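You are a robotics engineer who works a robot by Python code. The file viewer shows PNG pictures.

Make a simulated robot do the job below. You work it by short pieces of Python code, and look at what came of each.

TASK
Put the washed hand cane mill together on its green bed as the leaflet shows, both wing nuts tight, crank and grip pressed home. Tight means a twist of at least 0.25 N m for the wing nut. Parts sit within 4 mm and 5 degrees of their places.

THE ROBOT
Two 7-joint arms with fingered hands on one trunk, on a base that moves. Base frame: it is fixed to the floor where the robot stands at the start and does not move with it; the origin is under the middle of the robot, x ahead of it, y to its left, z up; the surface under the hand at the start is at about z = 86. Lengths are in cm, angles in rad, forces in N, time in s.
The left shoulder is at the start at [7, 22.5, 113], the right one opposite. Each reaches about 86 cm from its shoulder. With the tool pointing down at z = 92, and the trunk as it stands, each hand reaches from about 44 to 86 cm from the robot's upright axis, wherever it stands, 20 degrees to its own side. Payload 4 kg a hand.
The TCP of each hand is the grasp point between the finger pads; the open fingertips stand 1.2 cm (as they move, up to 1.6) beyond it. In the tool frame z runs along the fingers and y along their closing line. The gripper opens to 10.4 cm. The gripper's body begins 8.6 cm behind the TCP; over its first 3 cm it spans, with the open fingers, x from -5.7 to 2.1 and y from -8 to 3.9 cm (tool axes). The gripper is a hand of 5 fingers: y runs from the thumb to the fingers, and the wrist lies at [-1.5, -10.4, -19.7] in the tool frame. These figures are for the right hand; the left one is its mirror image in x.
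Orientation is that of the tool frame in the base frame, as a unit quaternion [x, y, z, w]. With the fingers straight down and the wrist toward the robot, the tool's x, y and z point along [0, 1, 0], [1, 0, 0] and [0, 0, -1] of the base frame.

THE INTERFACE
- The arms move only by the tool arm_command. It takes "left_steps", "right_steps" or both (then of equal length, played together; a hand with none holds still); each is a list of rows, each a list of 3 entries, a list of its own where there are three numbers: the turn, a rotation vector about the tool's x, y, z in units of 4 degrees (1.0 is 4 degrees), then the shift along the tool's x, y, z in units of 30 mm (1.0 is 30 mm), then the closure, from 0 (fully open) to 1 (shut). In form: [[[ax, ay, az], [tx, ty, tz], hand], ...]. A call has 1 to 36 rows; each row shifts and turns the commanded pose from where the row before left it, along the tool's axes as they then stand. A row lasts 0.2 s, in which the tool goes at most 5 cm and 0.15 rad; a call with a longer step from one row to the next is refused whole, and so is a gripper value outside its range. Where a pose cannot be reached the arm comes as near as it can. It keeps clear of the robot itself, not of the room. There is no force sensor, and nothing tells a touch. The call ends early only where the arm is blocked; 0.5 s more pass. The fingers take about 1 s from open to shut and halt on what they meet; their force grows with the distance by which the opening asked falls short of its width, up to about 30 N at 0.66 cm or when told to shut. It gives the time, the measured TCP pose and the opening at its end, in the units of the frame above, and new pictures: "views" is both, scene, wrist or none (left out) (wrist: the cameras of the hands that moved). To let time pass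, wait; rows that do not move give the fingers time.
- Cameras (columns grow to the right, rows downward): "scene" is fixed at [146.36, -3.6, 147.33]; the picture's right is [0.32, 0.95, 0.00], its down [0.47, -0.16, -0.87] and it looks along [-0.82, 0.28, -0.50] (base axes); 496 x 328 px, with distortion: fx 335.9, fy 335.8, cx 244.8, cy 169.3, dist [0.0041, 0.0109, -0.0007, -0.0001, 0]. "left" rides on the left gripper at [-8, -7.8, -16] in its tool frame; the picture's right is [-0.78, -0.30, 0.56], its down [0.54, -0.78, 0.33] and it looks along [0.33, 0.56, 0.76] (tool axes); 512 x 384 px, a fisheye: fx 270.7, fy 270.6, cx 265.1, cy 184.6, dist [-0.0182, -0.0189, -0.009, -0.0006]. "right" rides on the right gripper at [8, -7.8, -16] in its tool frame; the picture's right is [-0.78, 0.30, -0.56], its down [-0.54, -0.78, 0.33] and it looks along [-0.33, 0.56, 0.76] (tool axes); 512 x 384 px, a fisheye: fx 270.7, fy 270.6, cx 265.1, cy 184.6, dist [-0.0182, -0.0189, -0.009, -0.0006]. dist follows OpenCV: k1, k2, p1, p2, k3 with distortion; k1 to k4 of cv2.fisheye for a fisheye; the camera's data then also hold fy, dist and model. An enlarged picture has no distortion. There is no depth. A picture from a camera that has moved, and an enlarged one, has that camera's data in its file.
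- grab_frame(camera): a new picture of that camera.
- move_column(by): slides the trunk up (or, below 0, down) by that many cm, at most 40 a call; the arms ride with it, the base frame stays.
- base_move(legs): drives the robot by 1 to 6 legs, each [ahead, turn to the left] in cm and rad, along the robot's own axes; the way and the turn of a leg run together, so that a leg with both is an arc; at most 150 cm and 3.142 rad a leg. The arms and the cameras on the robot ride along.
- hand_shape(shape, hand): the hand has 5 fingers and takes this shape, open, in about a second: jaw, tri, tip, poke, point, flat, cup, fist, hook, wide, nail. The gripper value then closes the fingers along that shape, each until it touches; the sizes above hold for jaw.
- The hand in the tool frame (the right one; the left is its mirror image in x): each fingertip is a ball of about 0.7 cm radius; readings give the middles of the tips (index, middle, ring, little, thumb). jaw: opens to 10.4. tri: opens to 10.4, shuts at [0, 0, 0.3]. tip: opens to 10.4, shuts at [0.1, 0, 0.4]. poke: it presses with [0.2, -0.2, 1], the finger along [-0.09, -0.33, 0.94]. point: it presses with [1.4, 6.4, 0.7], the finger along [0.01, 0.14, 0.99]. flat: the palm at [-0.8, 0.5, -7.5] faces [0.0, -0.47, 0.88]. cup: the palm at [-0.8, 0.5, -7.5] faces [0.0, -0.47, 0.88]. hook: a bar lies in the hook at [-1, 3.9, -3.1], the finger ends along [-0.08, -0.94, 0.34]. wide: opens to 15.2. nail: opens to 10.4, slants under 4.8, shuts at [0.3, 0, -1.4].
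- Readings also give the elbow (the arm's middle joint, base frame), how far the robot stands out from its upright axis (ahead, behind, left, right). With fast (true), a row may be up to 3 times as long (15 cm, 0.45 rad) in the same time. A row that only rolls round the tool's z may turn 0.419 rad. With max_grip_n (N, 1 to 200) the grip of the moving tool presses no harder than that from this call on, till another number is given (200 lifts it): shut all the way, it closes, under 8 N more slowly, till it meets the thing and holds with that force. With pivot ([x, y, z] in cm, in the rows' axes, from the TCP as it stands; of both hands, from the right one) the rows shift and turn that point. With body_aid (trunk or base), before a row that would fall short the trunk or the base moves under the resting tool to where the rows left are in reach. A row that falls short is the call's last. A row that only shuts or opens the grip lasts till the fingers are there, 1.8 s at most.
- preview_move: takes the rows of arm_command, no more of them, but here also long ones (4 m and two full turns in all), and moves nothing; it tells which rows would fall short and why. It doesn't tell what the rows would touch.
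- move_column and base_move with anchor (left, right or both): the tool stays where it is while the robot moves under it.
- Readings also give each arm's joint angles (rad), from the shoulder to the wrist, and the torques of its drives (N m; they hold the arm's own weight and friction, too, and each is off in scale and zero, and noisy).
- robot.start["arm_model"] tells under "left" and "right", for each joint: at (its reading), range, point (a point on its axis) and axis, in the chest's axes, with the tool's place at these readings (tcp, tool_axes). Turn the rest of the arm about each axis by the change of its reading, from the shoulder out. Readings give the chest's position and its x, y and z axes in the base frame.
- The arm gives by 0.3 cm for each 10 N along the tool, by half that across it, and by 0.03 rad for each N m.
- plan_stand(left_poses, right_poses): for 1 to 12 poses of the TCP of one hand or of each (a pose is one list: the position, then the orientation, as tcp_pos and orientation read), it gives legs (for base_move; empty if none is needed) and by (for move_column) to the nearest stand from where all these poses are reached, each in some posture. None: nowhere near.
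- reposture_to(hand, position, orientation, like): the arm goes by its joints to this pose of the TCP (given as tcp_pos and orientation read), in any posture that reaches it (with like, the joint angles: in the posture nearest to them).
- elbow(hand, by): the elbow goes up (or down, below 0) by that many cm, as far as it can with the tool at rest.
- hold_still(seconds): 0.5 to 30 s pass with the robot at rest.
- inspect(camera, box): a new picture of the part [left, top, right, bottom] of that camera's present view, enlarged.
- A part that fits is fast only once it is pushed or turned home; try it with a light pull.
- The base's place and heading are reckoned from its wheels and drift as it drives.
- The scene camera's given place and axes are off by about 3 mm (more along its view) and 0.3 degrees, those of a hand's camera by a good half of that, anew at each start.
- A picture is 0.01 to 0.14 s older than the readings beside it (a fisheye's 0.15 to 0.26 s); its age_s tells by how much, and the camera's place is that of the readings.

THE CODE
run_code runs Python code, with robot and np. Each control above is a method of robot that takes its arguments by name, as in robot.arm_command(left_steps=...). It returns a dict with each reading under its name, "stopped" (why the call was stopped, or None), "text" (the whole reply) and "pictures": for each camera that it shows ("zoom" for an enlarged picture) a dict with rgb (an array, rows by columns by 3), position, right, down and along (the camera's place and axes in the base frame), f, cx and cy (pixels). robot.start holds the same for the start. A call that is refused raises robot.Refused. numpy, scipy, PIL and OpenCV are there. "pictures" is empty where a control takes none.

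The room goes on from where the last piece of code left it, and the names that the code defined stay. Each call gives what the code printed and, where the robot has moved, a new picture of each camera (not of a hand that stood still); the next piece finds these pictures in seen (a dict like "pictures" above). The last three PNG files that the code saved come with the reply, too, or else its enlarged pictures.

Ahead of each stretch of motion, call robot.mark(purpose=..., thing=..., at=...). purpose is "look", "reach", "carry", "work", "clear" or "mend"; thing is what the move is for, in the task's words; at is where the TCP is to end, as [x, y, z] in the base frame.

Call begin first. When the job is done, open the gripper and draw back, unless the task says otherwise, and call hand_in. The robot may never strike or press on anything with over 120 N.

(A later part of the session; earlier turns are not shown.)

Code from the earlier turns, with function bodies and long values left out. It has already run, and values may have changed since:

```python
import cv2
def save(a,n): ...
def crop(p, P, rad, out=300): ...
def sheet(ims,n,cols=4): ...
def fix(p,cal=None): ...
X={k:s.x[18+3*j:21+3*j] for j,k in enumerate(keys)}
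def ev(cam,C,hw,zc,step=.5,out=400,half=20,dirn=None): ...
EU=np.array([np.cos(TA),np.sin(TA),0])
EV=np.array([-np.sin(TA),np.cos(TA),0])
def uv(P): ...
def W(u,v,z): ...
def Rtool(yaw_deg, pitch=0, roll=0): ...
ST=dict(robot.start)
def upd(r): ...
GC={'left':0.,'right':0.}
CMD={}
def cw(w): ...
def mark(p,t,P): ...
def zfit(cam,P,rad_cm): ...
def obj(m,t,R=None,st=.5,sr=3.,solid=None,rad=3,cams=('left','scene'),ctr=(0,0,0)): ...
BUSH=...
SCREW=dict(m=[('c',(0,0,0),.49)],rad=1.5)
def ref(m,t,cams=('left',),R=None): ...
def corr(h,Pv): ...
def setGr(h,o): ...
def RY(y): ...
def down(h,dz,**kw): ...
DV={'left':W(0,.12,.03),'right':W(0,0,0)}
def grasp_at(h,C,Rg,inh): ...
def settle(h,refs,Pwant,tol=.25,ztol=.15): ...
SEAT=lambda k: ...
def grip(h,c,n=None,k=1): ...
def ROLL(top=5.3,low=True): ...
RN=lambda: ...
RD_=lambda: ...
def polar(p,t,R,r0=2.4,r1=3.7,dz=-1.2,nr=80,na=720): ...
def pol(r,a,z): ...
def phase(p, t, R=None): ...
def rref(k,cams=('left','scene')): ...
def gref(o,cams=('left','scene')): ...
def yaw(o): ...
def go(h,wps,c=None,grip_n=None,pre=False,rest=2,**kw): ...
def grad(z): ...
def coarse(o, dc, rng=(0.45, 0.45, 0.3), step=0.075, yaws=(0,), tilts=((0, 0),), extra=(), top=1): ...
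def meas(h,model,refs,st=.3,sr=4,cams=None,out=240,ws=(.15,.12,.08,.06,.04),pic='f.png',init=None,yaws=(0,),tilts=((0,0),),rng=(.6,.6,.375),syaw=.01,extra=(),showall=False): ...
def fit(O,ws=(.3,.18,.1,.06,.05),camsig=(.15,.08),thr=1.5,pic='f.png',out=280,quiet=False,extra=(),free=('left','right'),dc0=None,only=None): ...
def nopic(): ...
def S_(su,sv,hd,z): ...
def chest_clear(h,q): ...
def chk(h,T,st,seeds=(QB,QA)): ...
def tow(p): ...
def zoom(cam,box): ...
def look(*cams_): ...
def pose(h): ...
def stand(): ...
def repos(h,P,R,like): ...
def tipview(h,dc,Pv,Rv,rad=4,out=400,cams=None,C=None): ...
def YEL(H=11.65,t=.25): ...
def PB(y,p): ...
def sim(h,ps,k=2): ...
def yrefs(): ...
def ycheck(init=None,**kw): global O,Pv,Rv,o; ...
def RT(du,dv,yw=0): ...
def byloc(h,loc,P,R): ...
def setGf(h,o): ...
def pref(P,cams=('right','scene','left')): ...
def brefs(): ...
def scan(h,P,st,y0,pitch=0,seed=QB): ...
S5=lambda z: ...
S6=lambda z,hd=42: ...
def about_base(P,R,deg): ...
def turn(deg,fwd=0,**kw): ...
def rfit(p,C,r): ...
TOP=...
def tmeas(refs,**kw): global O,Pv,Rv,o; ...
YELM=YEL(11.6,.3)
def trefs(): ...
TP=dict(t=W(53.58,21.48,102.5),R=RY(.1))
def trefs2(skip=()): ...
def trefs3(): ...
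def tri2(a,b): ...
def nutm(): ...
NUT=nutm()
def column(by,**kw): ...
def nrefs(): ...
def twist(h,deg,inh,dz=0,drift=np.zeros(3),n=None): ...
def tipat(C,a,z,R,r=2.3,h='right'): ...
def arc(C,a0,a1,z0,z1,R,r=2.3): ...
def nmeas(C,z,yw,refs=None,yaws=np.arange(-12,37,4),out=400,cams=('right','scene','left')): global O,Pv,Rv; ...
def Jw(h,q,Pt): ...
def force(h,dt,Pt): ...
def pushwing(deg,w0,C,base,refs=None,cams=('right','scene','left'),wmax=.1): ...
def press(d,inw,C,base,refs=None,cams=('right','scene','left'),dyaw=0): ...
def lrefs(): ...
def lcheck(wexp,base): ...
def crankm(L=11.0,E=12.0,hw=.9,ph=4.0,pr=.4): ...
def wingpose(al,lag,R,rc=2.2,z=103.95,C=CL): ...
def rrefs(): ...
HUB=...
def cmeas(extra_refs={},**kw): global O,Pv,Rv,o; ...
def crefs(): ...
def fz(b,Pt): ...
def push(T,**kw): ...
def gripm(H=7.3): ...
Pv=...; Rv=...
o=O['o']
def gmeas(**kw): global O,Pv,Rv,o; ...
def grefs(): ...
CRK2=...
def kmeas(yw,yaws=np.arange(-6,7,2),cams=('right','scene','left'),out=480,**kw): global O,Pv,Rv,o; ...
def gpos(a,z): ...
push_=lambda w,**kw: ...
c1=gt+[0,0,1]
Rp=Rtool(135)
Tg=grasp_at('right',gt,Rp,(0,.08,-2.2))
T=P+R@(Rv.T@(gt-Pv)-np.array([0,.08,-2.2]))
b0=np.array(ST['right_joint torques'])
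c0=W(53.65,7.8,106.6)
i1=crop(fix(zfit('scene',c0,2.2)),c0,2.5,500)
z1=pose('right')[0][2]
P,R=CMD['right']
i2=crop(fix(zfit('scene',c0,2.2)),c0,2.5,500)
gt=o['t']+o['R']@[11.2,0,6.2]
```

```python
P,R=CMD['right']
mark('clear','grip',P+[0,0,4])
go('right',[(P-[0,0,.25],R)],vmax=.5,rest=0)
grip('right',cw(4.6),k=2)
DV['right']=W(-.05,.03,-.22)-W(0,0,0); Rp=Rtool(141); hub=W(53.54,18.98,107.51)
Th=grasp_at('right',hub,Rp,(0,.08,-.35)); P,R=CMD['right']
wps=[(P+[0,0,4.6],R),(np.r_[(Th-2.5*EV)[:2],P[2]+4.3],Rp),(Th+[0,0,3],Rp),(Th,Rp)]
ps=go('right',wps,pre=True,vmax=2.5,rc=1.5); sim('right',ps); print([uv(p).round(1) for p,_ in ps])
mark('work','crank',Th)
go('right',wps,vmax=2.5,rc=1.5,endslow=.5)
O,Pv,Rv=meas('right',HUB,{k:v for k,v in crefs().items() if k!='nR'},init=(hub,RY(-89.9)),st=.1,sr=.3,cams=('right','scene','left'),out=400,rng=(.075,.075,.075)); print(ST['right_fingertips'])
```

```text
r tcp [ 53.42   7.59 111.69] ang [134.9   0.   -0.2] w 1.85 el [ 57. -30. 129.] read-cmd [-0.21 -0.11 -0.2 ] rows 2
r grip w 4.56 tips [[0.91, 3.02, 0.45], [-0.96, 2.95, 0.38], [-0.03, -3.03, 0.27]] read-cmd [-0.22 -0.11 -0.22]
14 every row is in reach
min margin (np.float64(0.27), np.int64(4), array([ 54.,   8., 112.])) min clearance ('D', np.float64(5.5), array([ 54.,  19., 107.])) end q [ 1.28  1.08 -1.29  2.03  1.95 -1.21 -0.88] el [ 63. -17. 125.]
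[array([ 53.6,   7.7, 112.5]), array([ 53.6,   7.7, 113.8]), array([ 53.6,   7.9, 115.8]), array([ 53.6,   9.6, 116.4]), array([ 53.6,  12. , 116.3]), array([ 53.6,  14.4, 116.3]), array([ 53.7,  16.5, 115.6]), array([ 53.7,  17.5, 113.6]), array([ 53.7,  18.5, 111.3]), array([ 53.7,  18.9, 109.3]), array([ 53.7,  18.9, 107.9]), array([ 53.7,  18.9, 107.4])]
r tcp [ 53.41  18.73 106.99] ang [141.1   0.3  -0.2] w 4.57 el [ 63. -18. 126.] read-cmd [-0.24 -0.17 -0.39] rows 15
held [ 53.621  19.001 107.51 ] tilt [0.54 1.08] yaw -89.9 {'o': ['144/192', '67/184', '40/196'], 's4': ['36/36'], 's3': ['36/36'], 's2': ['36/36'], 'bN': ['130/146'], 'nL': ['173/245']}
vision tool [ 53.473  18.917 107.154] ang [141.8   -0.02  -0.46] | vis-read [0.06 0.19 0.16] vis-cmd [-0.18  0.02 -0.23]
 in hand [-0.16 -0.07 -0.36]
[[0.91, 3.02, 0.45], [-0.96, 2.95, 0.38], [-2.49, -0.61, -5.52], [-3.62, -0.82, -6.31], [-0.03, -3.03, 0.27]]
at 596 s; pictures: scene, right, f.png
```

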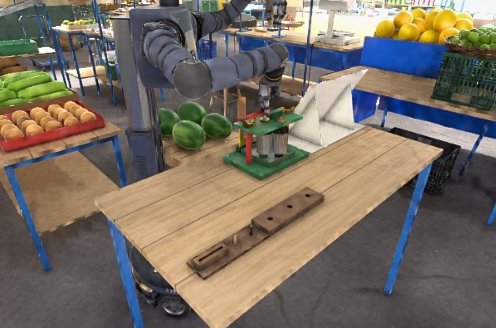

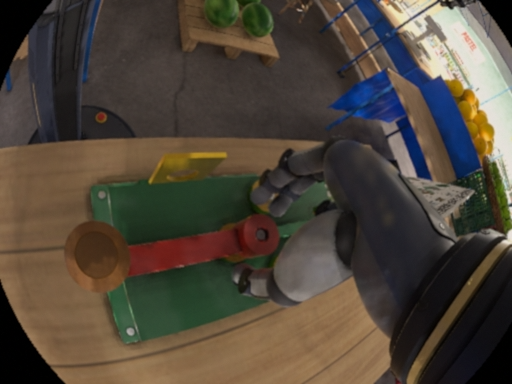

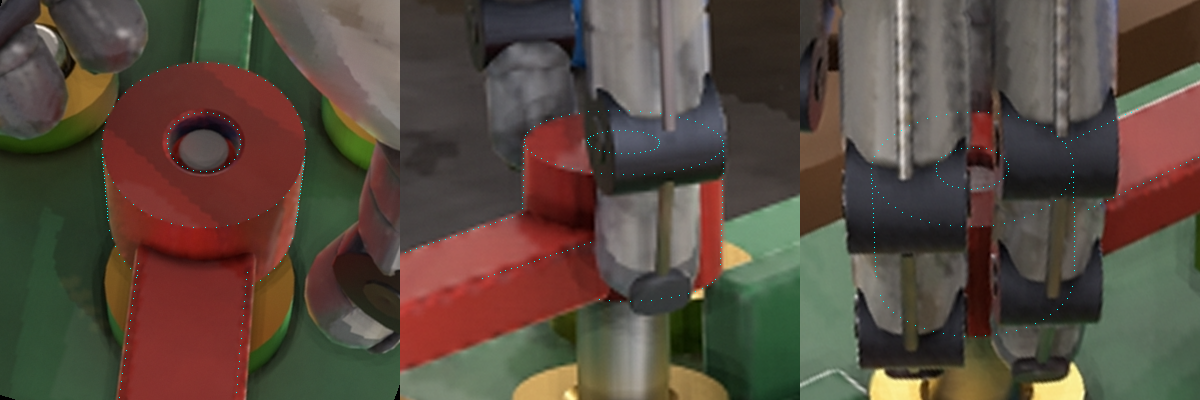

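```python
P,R=CMD['right']
go('right',[(P+R@np.array([-.16,-.15,0]),R)],c=cw(3.7),rest=0); b0=np.array(ST['right_joint torques'])
grip('right',1,8,k=3); fz(b0,CMD['right'][0])
look('scene','right'); c2=W(53.55,18.98,106.8); j1=[crop(fix(zfit(c,c2,2.4)),c2,2.6,450) for c in('scene','right')]; z1=pose('right')[0][2]
P,R=CMD['right']; mark('work','crank',P+[0,0,.4])
go('right',[(P+[0,0,.42],R)],vmax=.3,rest=2); fz(b0,CMD['right'][0]); print('tcp rose',pose('right')[0][2]-z1)
O,Pv,Rv=meas('right',HUB,{k:v for k,v in crefs().items() if k!='nR'},init=(hub,RY(-89.9)),st=.1,sr=.3,cams=('right','scene','left'),out=400,rng=(.075,.075,.3),pic=None)
j2=[crop(fix(zfit(c,c2,2.4)),c2,2.6,450) for c in('scene','right')]
sheet([j1[0],j2[0],j1[1],j2[1]],'a.png',4)
```

```text
r tcp [ 53.58  18.82 107.12] ang [141.1   0.3  -0.2] w 4.09 el [ 63. -18. 126.] read-cmd [-0.29 -0.11 -0.26] rows 1
r grip w 2.23 tips [[0.96, 1.78, 0.46], [-0.93, 1.81, 0.38], [0.02, -2.0, 0.29]] read-cmd [-0.29 -0.09 -0.25]
force u,v,z [ 0.1 -0.3 -0.4] res [ 0.49 -0.14 -0.18  0.13 -0.08 -0.02 -0.01]
r tcp [ 53.68  18.98 107.24] ang [141.1   0.3  -0.2] w 2.39 el [ 63. -18. 126.] read-cmd [-0.18  0.05 -0.56] rows 6
force u,v,z [ 0.3 -0.1  6. ] res [ 0.27  0.13 -0.2  -0.    0.01  0.05  0.03]
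tcp rose 0.10999999999999943
held [ 53.7    18.908 107.543] tilt [0.61 0.61] yaw -89.9 {'o': ['127/192', '82/184', '54/196'], 's4': ['36/36'], 's3': ['36/36'], 's2': ['36/36'], 'bN': ['126/146'], 'nL': ['173/245']}
vision tool [ 53.776  19.032 107.256] ang [141.84   0.12  -0.53] | vis-read [0.09 0.06 0.02] vis-cmd [-0.09  0.1  -0.54]
 in hand [ 0.15 -0.02 -0.29]
at 600 s; pictures: scene, right, f.png, a.png
```

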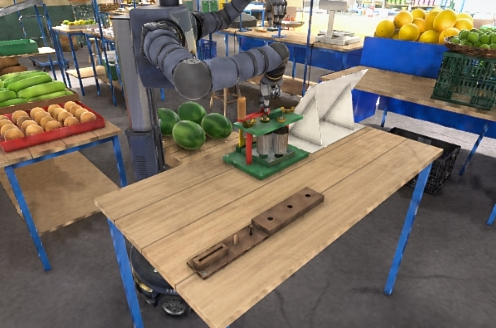

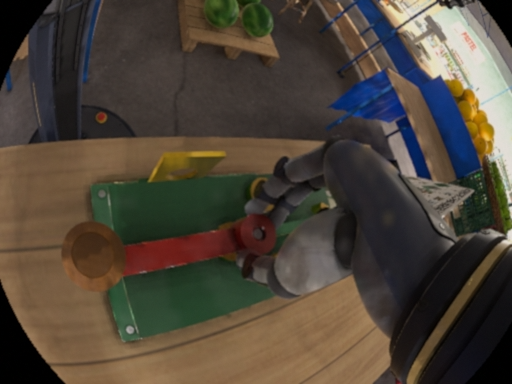

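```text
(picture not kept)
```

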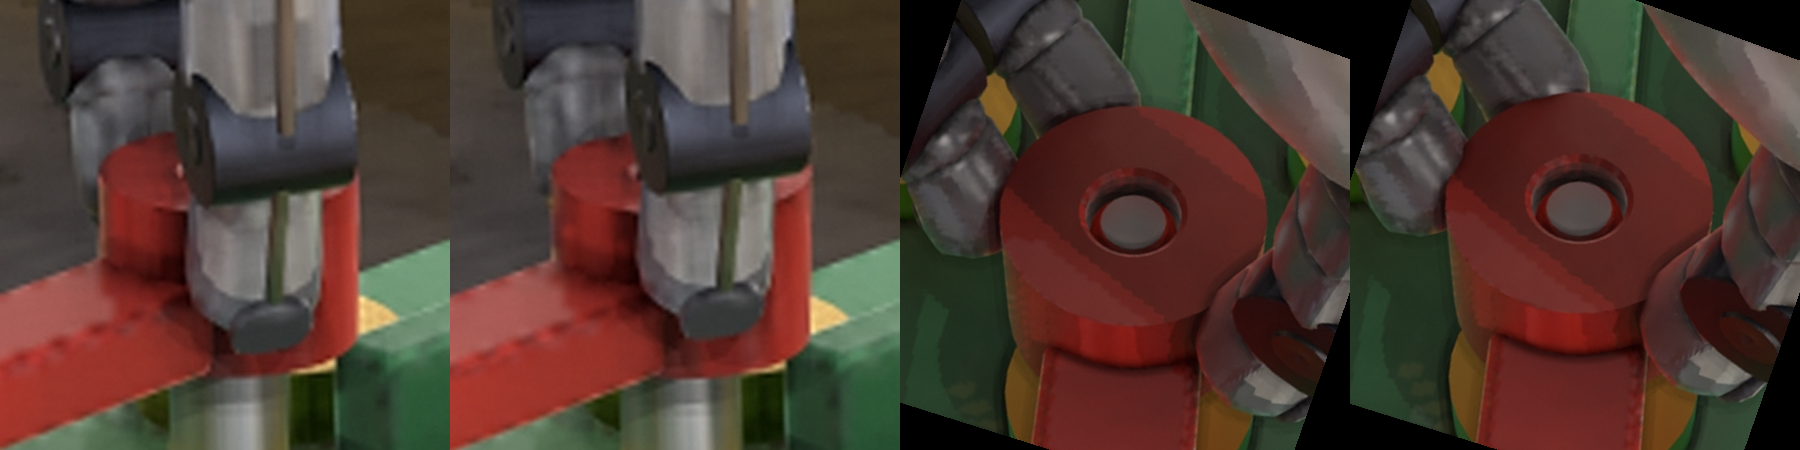

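```python
P,R=CMD['right']
Tend=W(68,-8,122)
mark('clear','crank',Tend)
go('right',[(P-[0,0,.4],R)],vmax=.6,rest=0)
grip('right',cw(4.8),k=1)
P,R=CMD['right']
wps=[(P+[0,0,12],R),(W(63,12,121),Rtool(130)),(Tend,Rtool(110))]
ps=go('right',wps,c=0,pre=True,cspan=(.4,1)); sim('right',ps); print([uv(p).round(0) for p,_ in ps])
go('right',wps,c=0,cspan=(.4,1),grip_n=200,rest=3)
look('scene','left','right')
c3=W(53.5,19.5,100)
sheet([crop(fix(zfit(c,c3,16)),c3,17,640) for c in('scene','left','right')],'a.png',3)
save(ev('scene',W(53.5,20,100),16,100,step=1,out=1000,half=50),'b.png')
```

```text
r tcp [ 53.64  18.85 107.14] ang [141.1   0.4  -0. ] w 2.44 el [ 63. -18. 125.] read-cmd [-0.23 -0.08 -0.26] rows 3
r grip w 4.8 tips [[0.91, 3.12, 0.39], [-0.92, 3.11, 0.36], [0.02, -3.25, 0.3]] read-cmd [-0.24 -0.03 -0.31]
16 every row is in reach
min margin (np.float64(0.35), np.int64(6), array([ 68.,  -8., 122.])) min clearance ('D', np.float64(6.4), array([ 54.,  19., 108.])) end q [ 1.54  1.77 -1.15  1.76  2.25 -1.66 -1.04] el [ 50. -35. 130.]
[array([ 54.,  19., 108.]), array([ 54.,  19., 110.]), array([ 54.,  19., 114.]), array([ 54.,  19., 117.]), array([ 56.,  17., 120.]), array([ 59.,  15., 120.]), array([ 62.,  13., 121.]), array([ 64.,  10., 121.]), array([ 65.,   6., 121.]), array([ 66.,   2., 122.]), array([ 66.,  -2., 122.]), array([ 67.,  -5., 122.]), array([ 68.,  -7., 122.]), array([ 68.,  -8., 122.])]
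r tcp [ 67.77  -8.06 121.92] ang [110.2   0.3  -0.2] w 9.87 el [ 50. -36. 130.] read-cmd [-0.23 -0.06 -0.08] rows 17
at 606 s; pictures: scene, right, a.png, b.png
```

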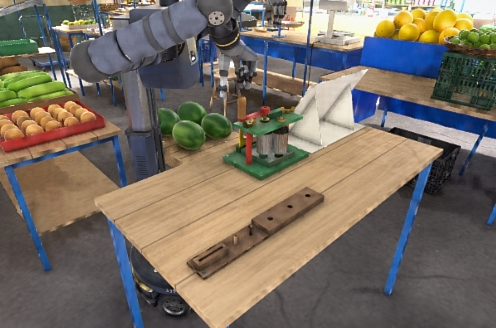

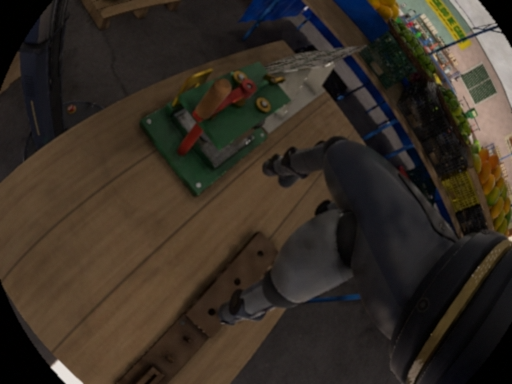

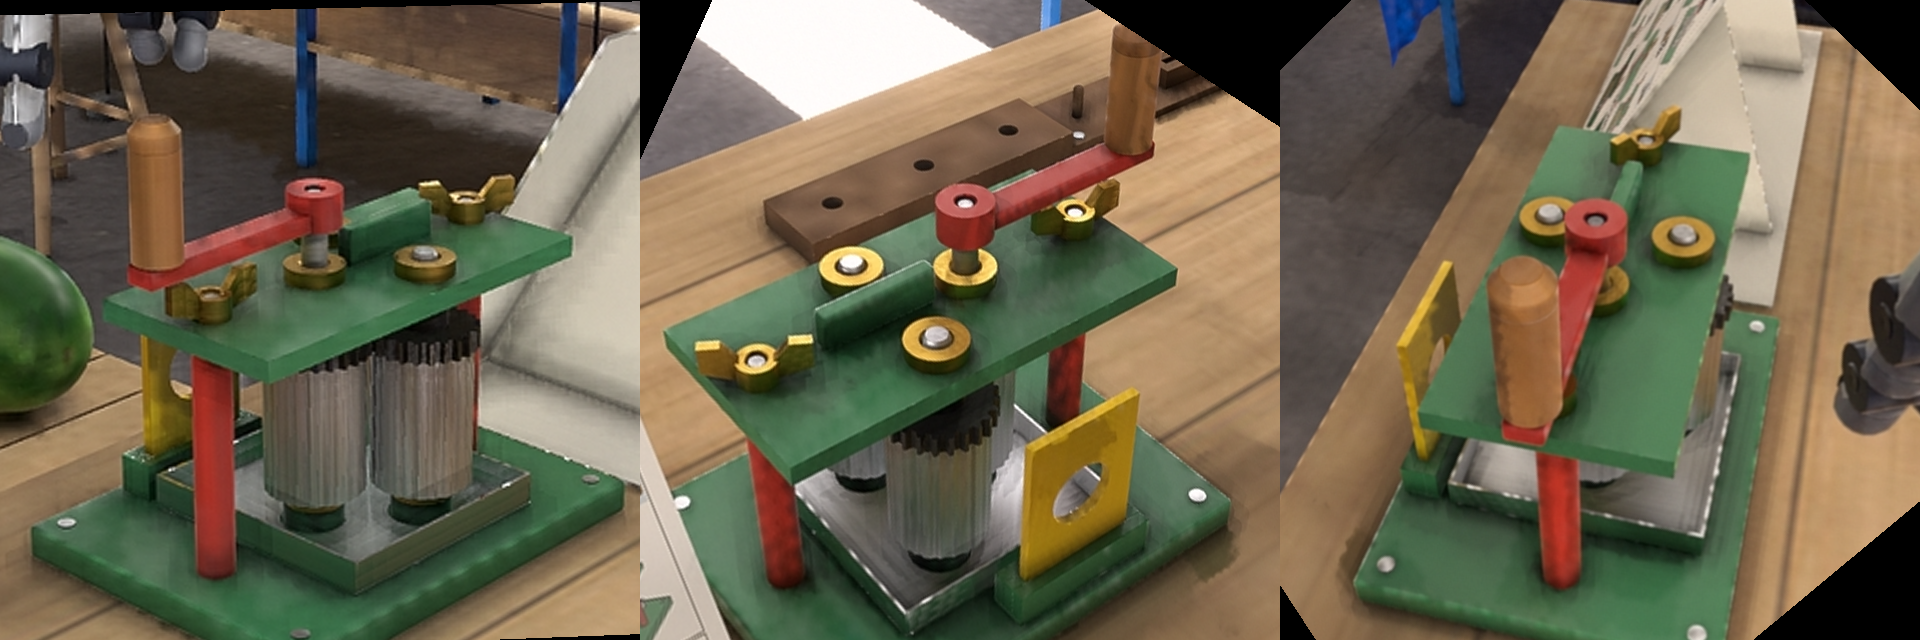

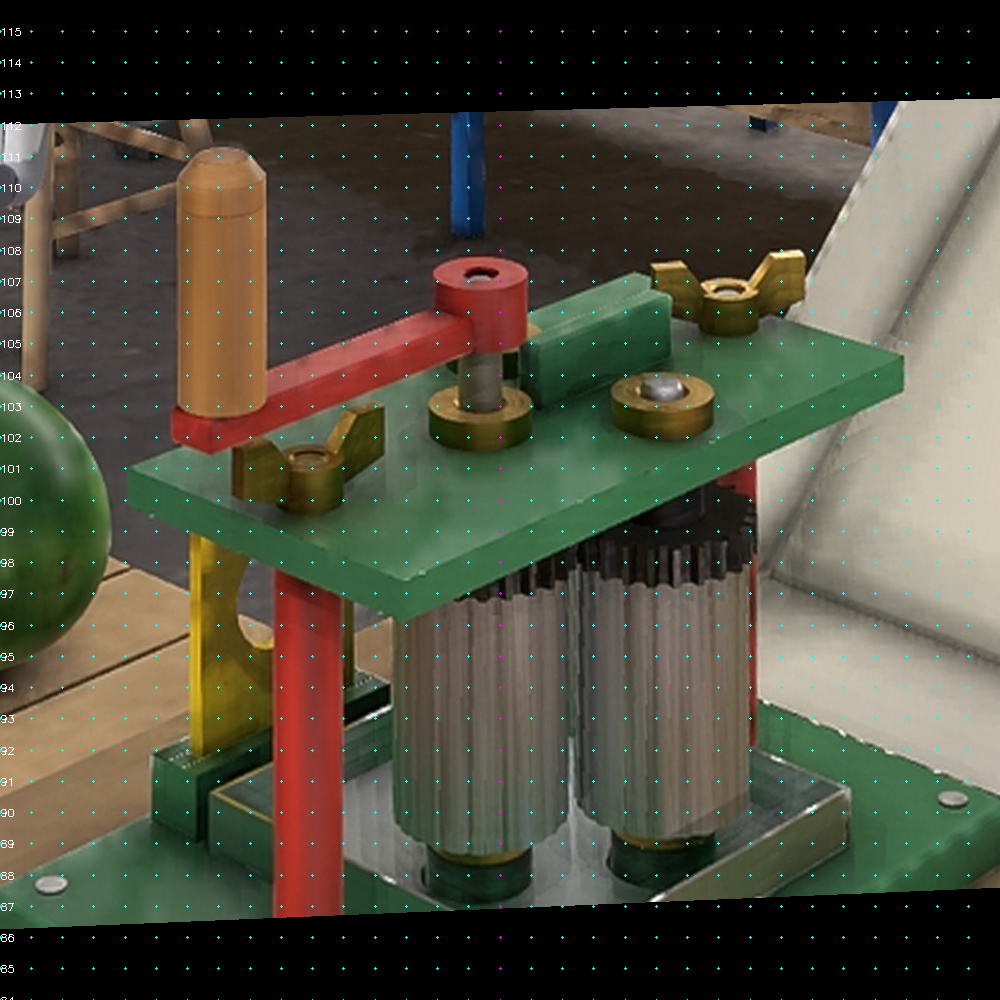

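```python
c3_=('left','scene','right')
O={'top':obj(TOP,TP['t'],RY(0),st=.2,sr=.5,cams=c3_),'ck':obj(CRK2,W(53.54,18.98,107.51),RY(-89.9),st=.1,sr=(1,1,3),cams=c3_),
 'nR':obj(NUT,W(53.505,11.515,103.78),RY(85),st=.08,sr=(.5,.5,4),cams=('left','scene')),'nL':obj(NUT,W(53.53,31.493,103.775),RY(-122),st=.08,sr=(.5,.5,4),cams=c3_),
 'bN':obj(BUSH,W(49.87,23.61,103.4),st=.15,sr=1,cams=('left','right')),'bF':obj(BUSH,W(57.25,23.63,103.4),st=.15,sr=1,cams=c3_),'bD':obj(BUSH,W(53.55,18.95,103.4),st=.15,sr=1,cams=('left','scene')),
 'y':obj(YELM,W(44.056,19.05,99.78),RY(-.4),st=.2,sr=1,cams=('left','right')),
 's4':ref(SCREW,X['s4'],('left',)),'s3':ref(SCREW,X['s3'],('left','right')),'s2':ref(SCREW,X['s2'],('right',)),'s1':ref(SCREW,X['s1'],('right',))}
dc=fit(O,ws=(.3,.2,.1,.06,.04),camsig=(.3,.25),pic=None)
z=robot.inspect(camera='left',box=[205,55,375,265])['pictures']['zoom']['rgb']; z1_=robot.inspect(camera='left',box=[230,140,350,262])['pictures']['zoom']['rgb']
save(cv2.resize(np.rot90(z,-1*0),None,fx=2,fy=2,interpolation=cv2.INTER_CUBIC),'a.png'); save(cv2.resize(z1_,None,fx=2,fy=2,interpolation=cv2.INTER_CUBIC),'b.png')
```

```text
top [ 53.627  21.452 102.503] tilt [0.05 0.04] yaw -0.02 {'left': '120/171', 'scene': '72/139', 'right': '111/182'}
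ck [ 53.617  18.996 107.532] tilt [-0.1   0.37] yaw -89.64 {'left': '188/478', 'scene': '247/460', 'right': '202/432'}
nR [ 53.562  11.501 103.772] tilt [-0.22  0.05] yaw 83.89 {'left': '164/225', 'scene': '162/233'}
nL [ 53.539  31.524 103.774] tilt [0.01 0.08] yaw -121.83 {'left': '181/245', 'scene': '163/231', 'right': '159/222'}
bN [ 49.894  23.631 103.401] tilt [-0.31 -0.05] yaw -0.0 {'left': '133/146', 'right': '89/111'}
bF [ 57.257  23.655 103.396] tilt [-0.03 -0.13] yaw 0.0 {'left': '112/127', 'scene': '122/146', 'right': '134/146'}
bD [ 53.665  18.961 103.384] tilt [-0.13 -0.03] yaw 0.0 {'left': '102/134', 'scene': '114/145'}
y [44.03  19.044 99.779] tilt [-0.26  0.17] yaw -0.28 {'left': '124/290', 'right': '107/290'}
s4 {'left': '36/36'} s3 {'left': '36/36', 'right': '36/36'} s2 {'right': '34/36'} s1 {'right': '36/36'}  cam left [ 0.1  -0.19 -0.1 ] [ 0.15  0.14 -0.25]
 cam right [-0.07  0.1   0.01] [ 0.18 -0.03 -0.13]
at 606 s; pictures: f.png, a.png, b.png
```

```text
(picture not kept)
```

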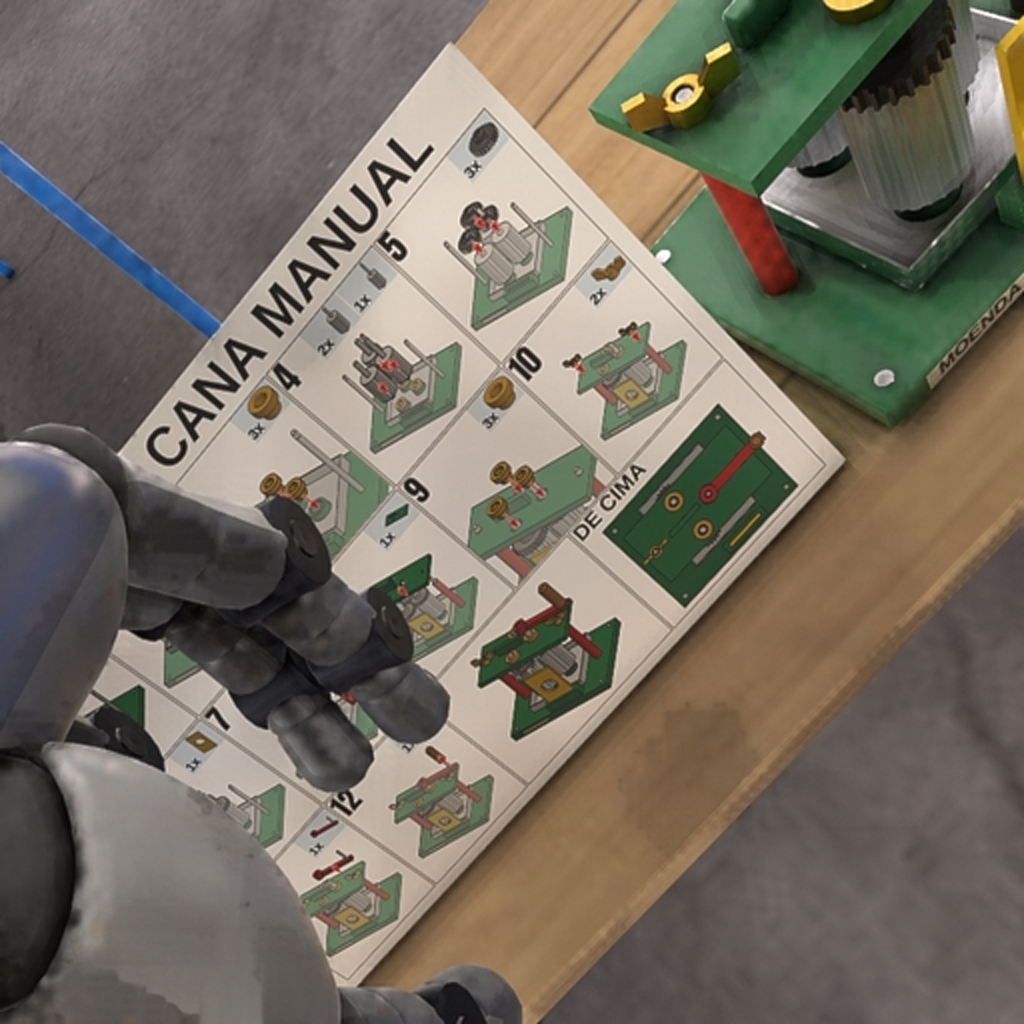

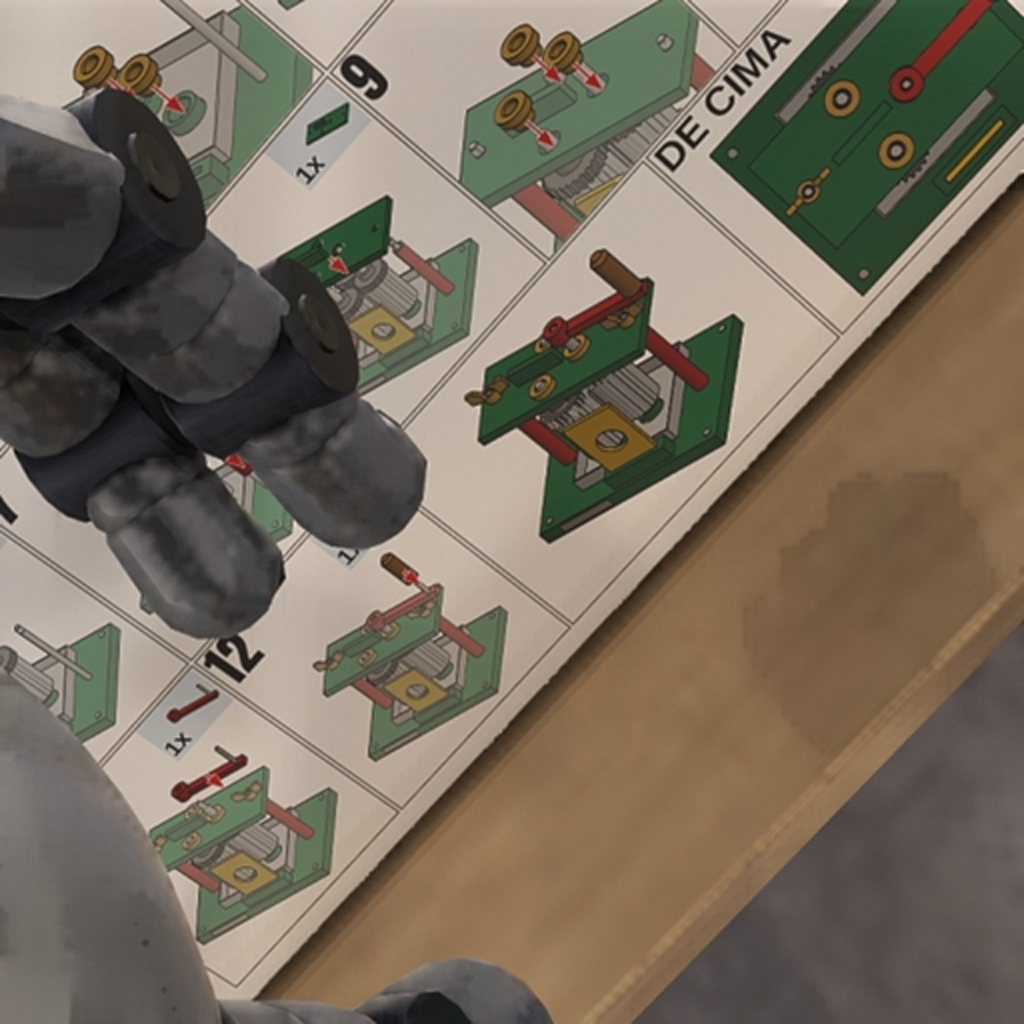

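Request:
hand_in()

```text
Handed in.
```

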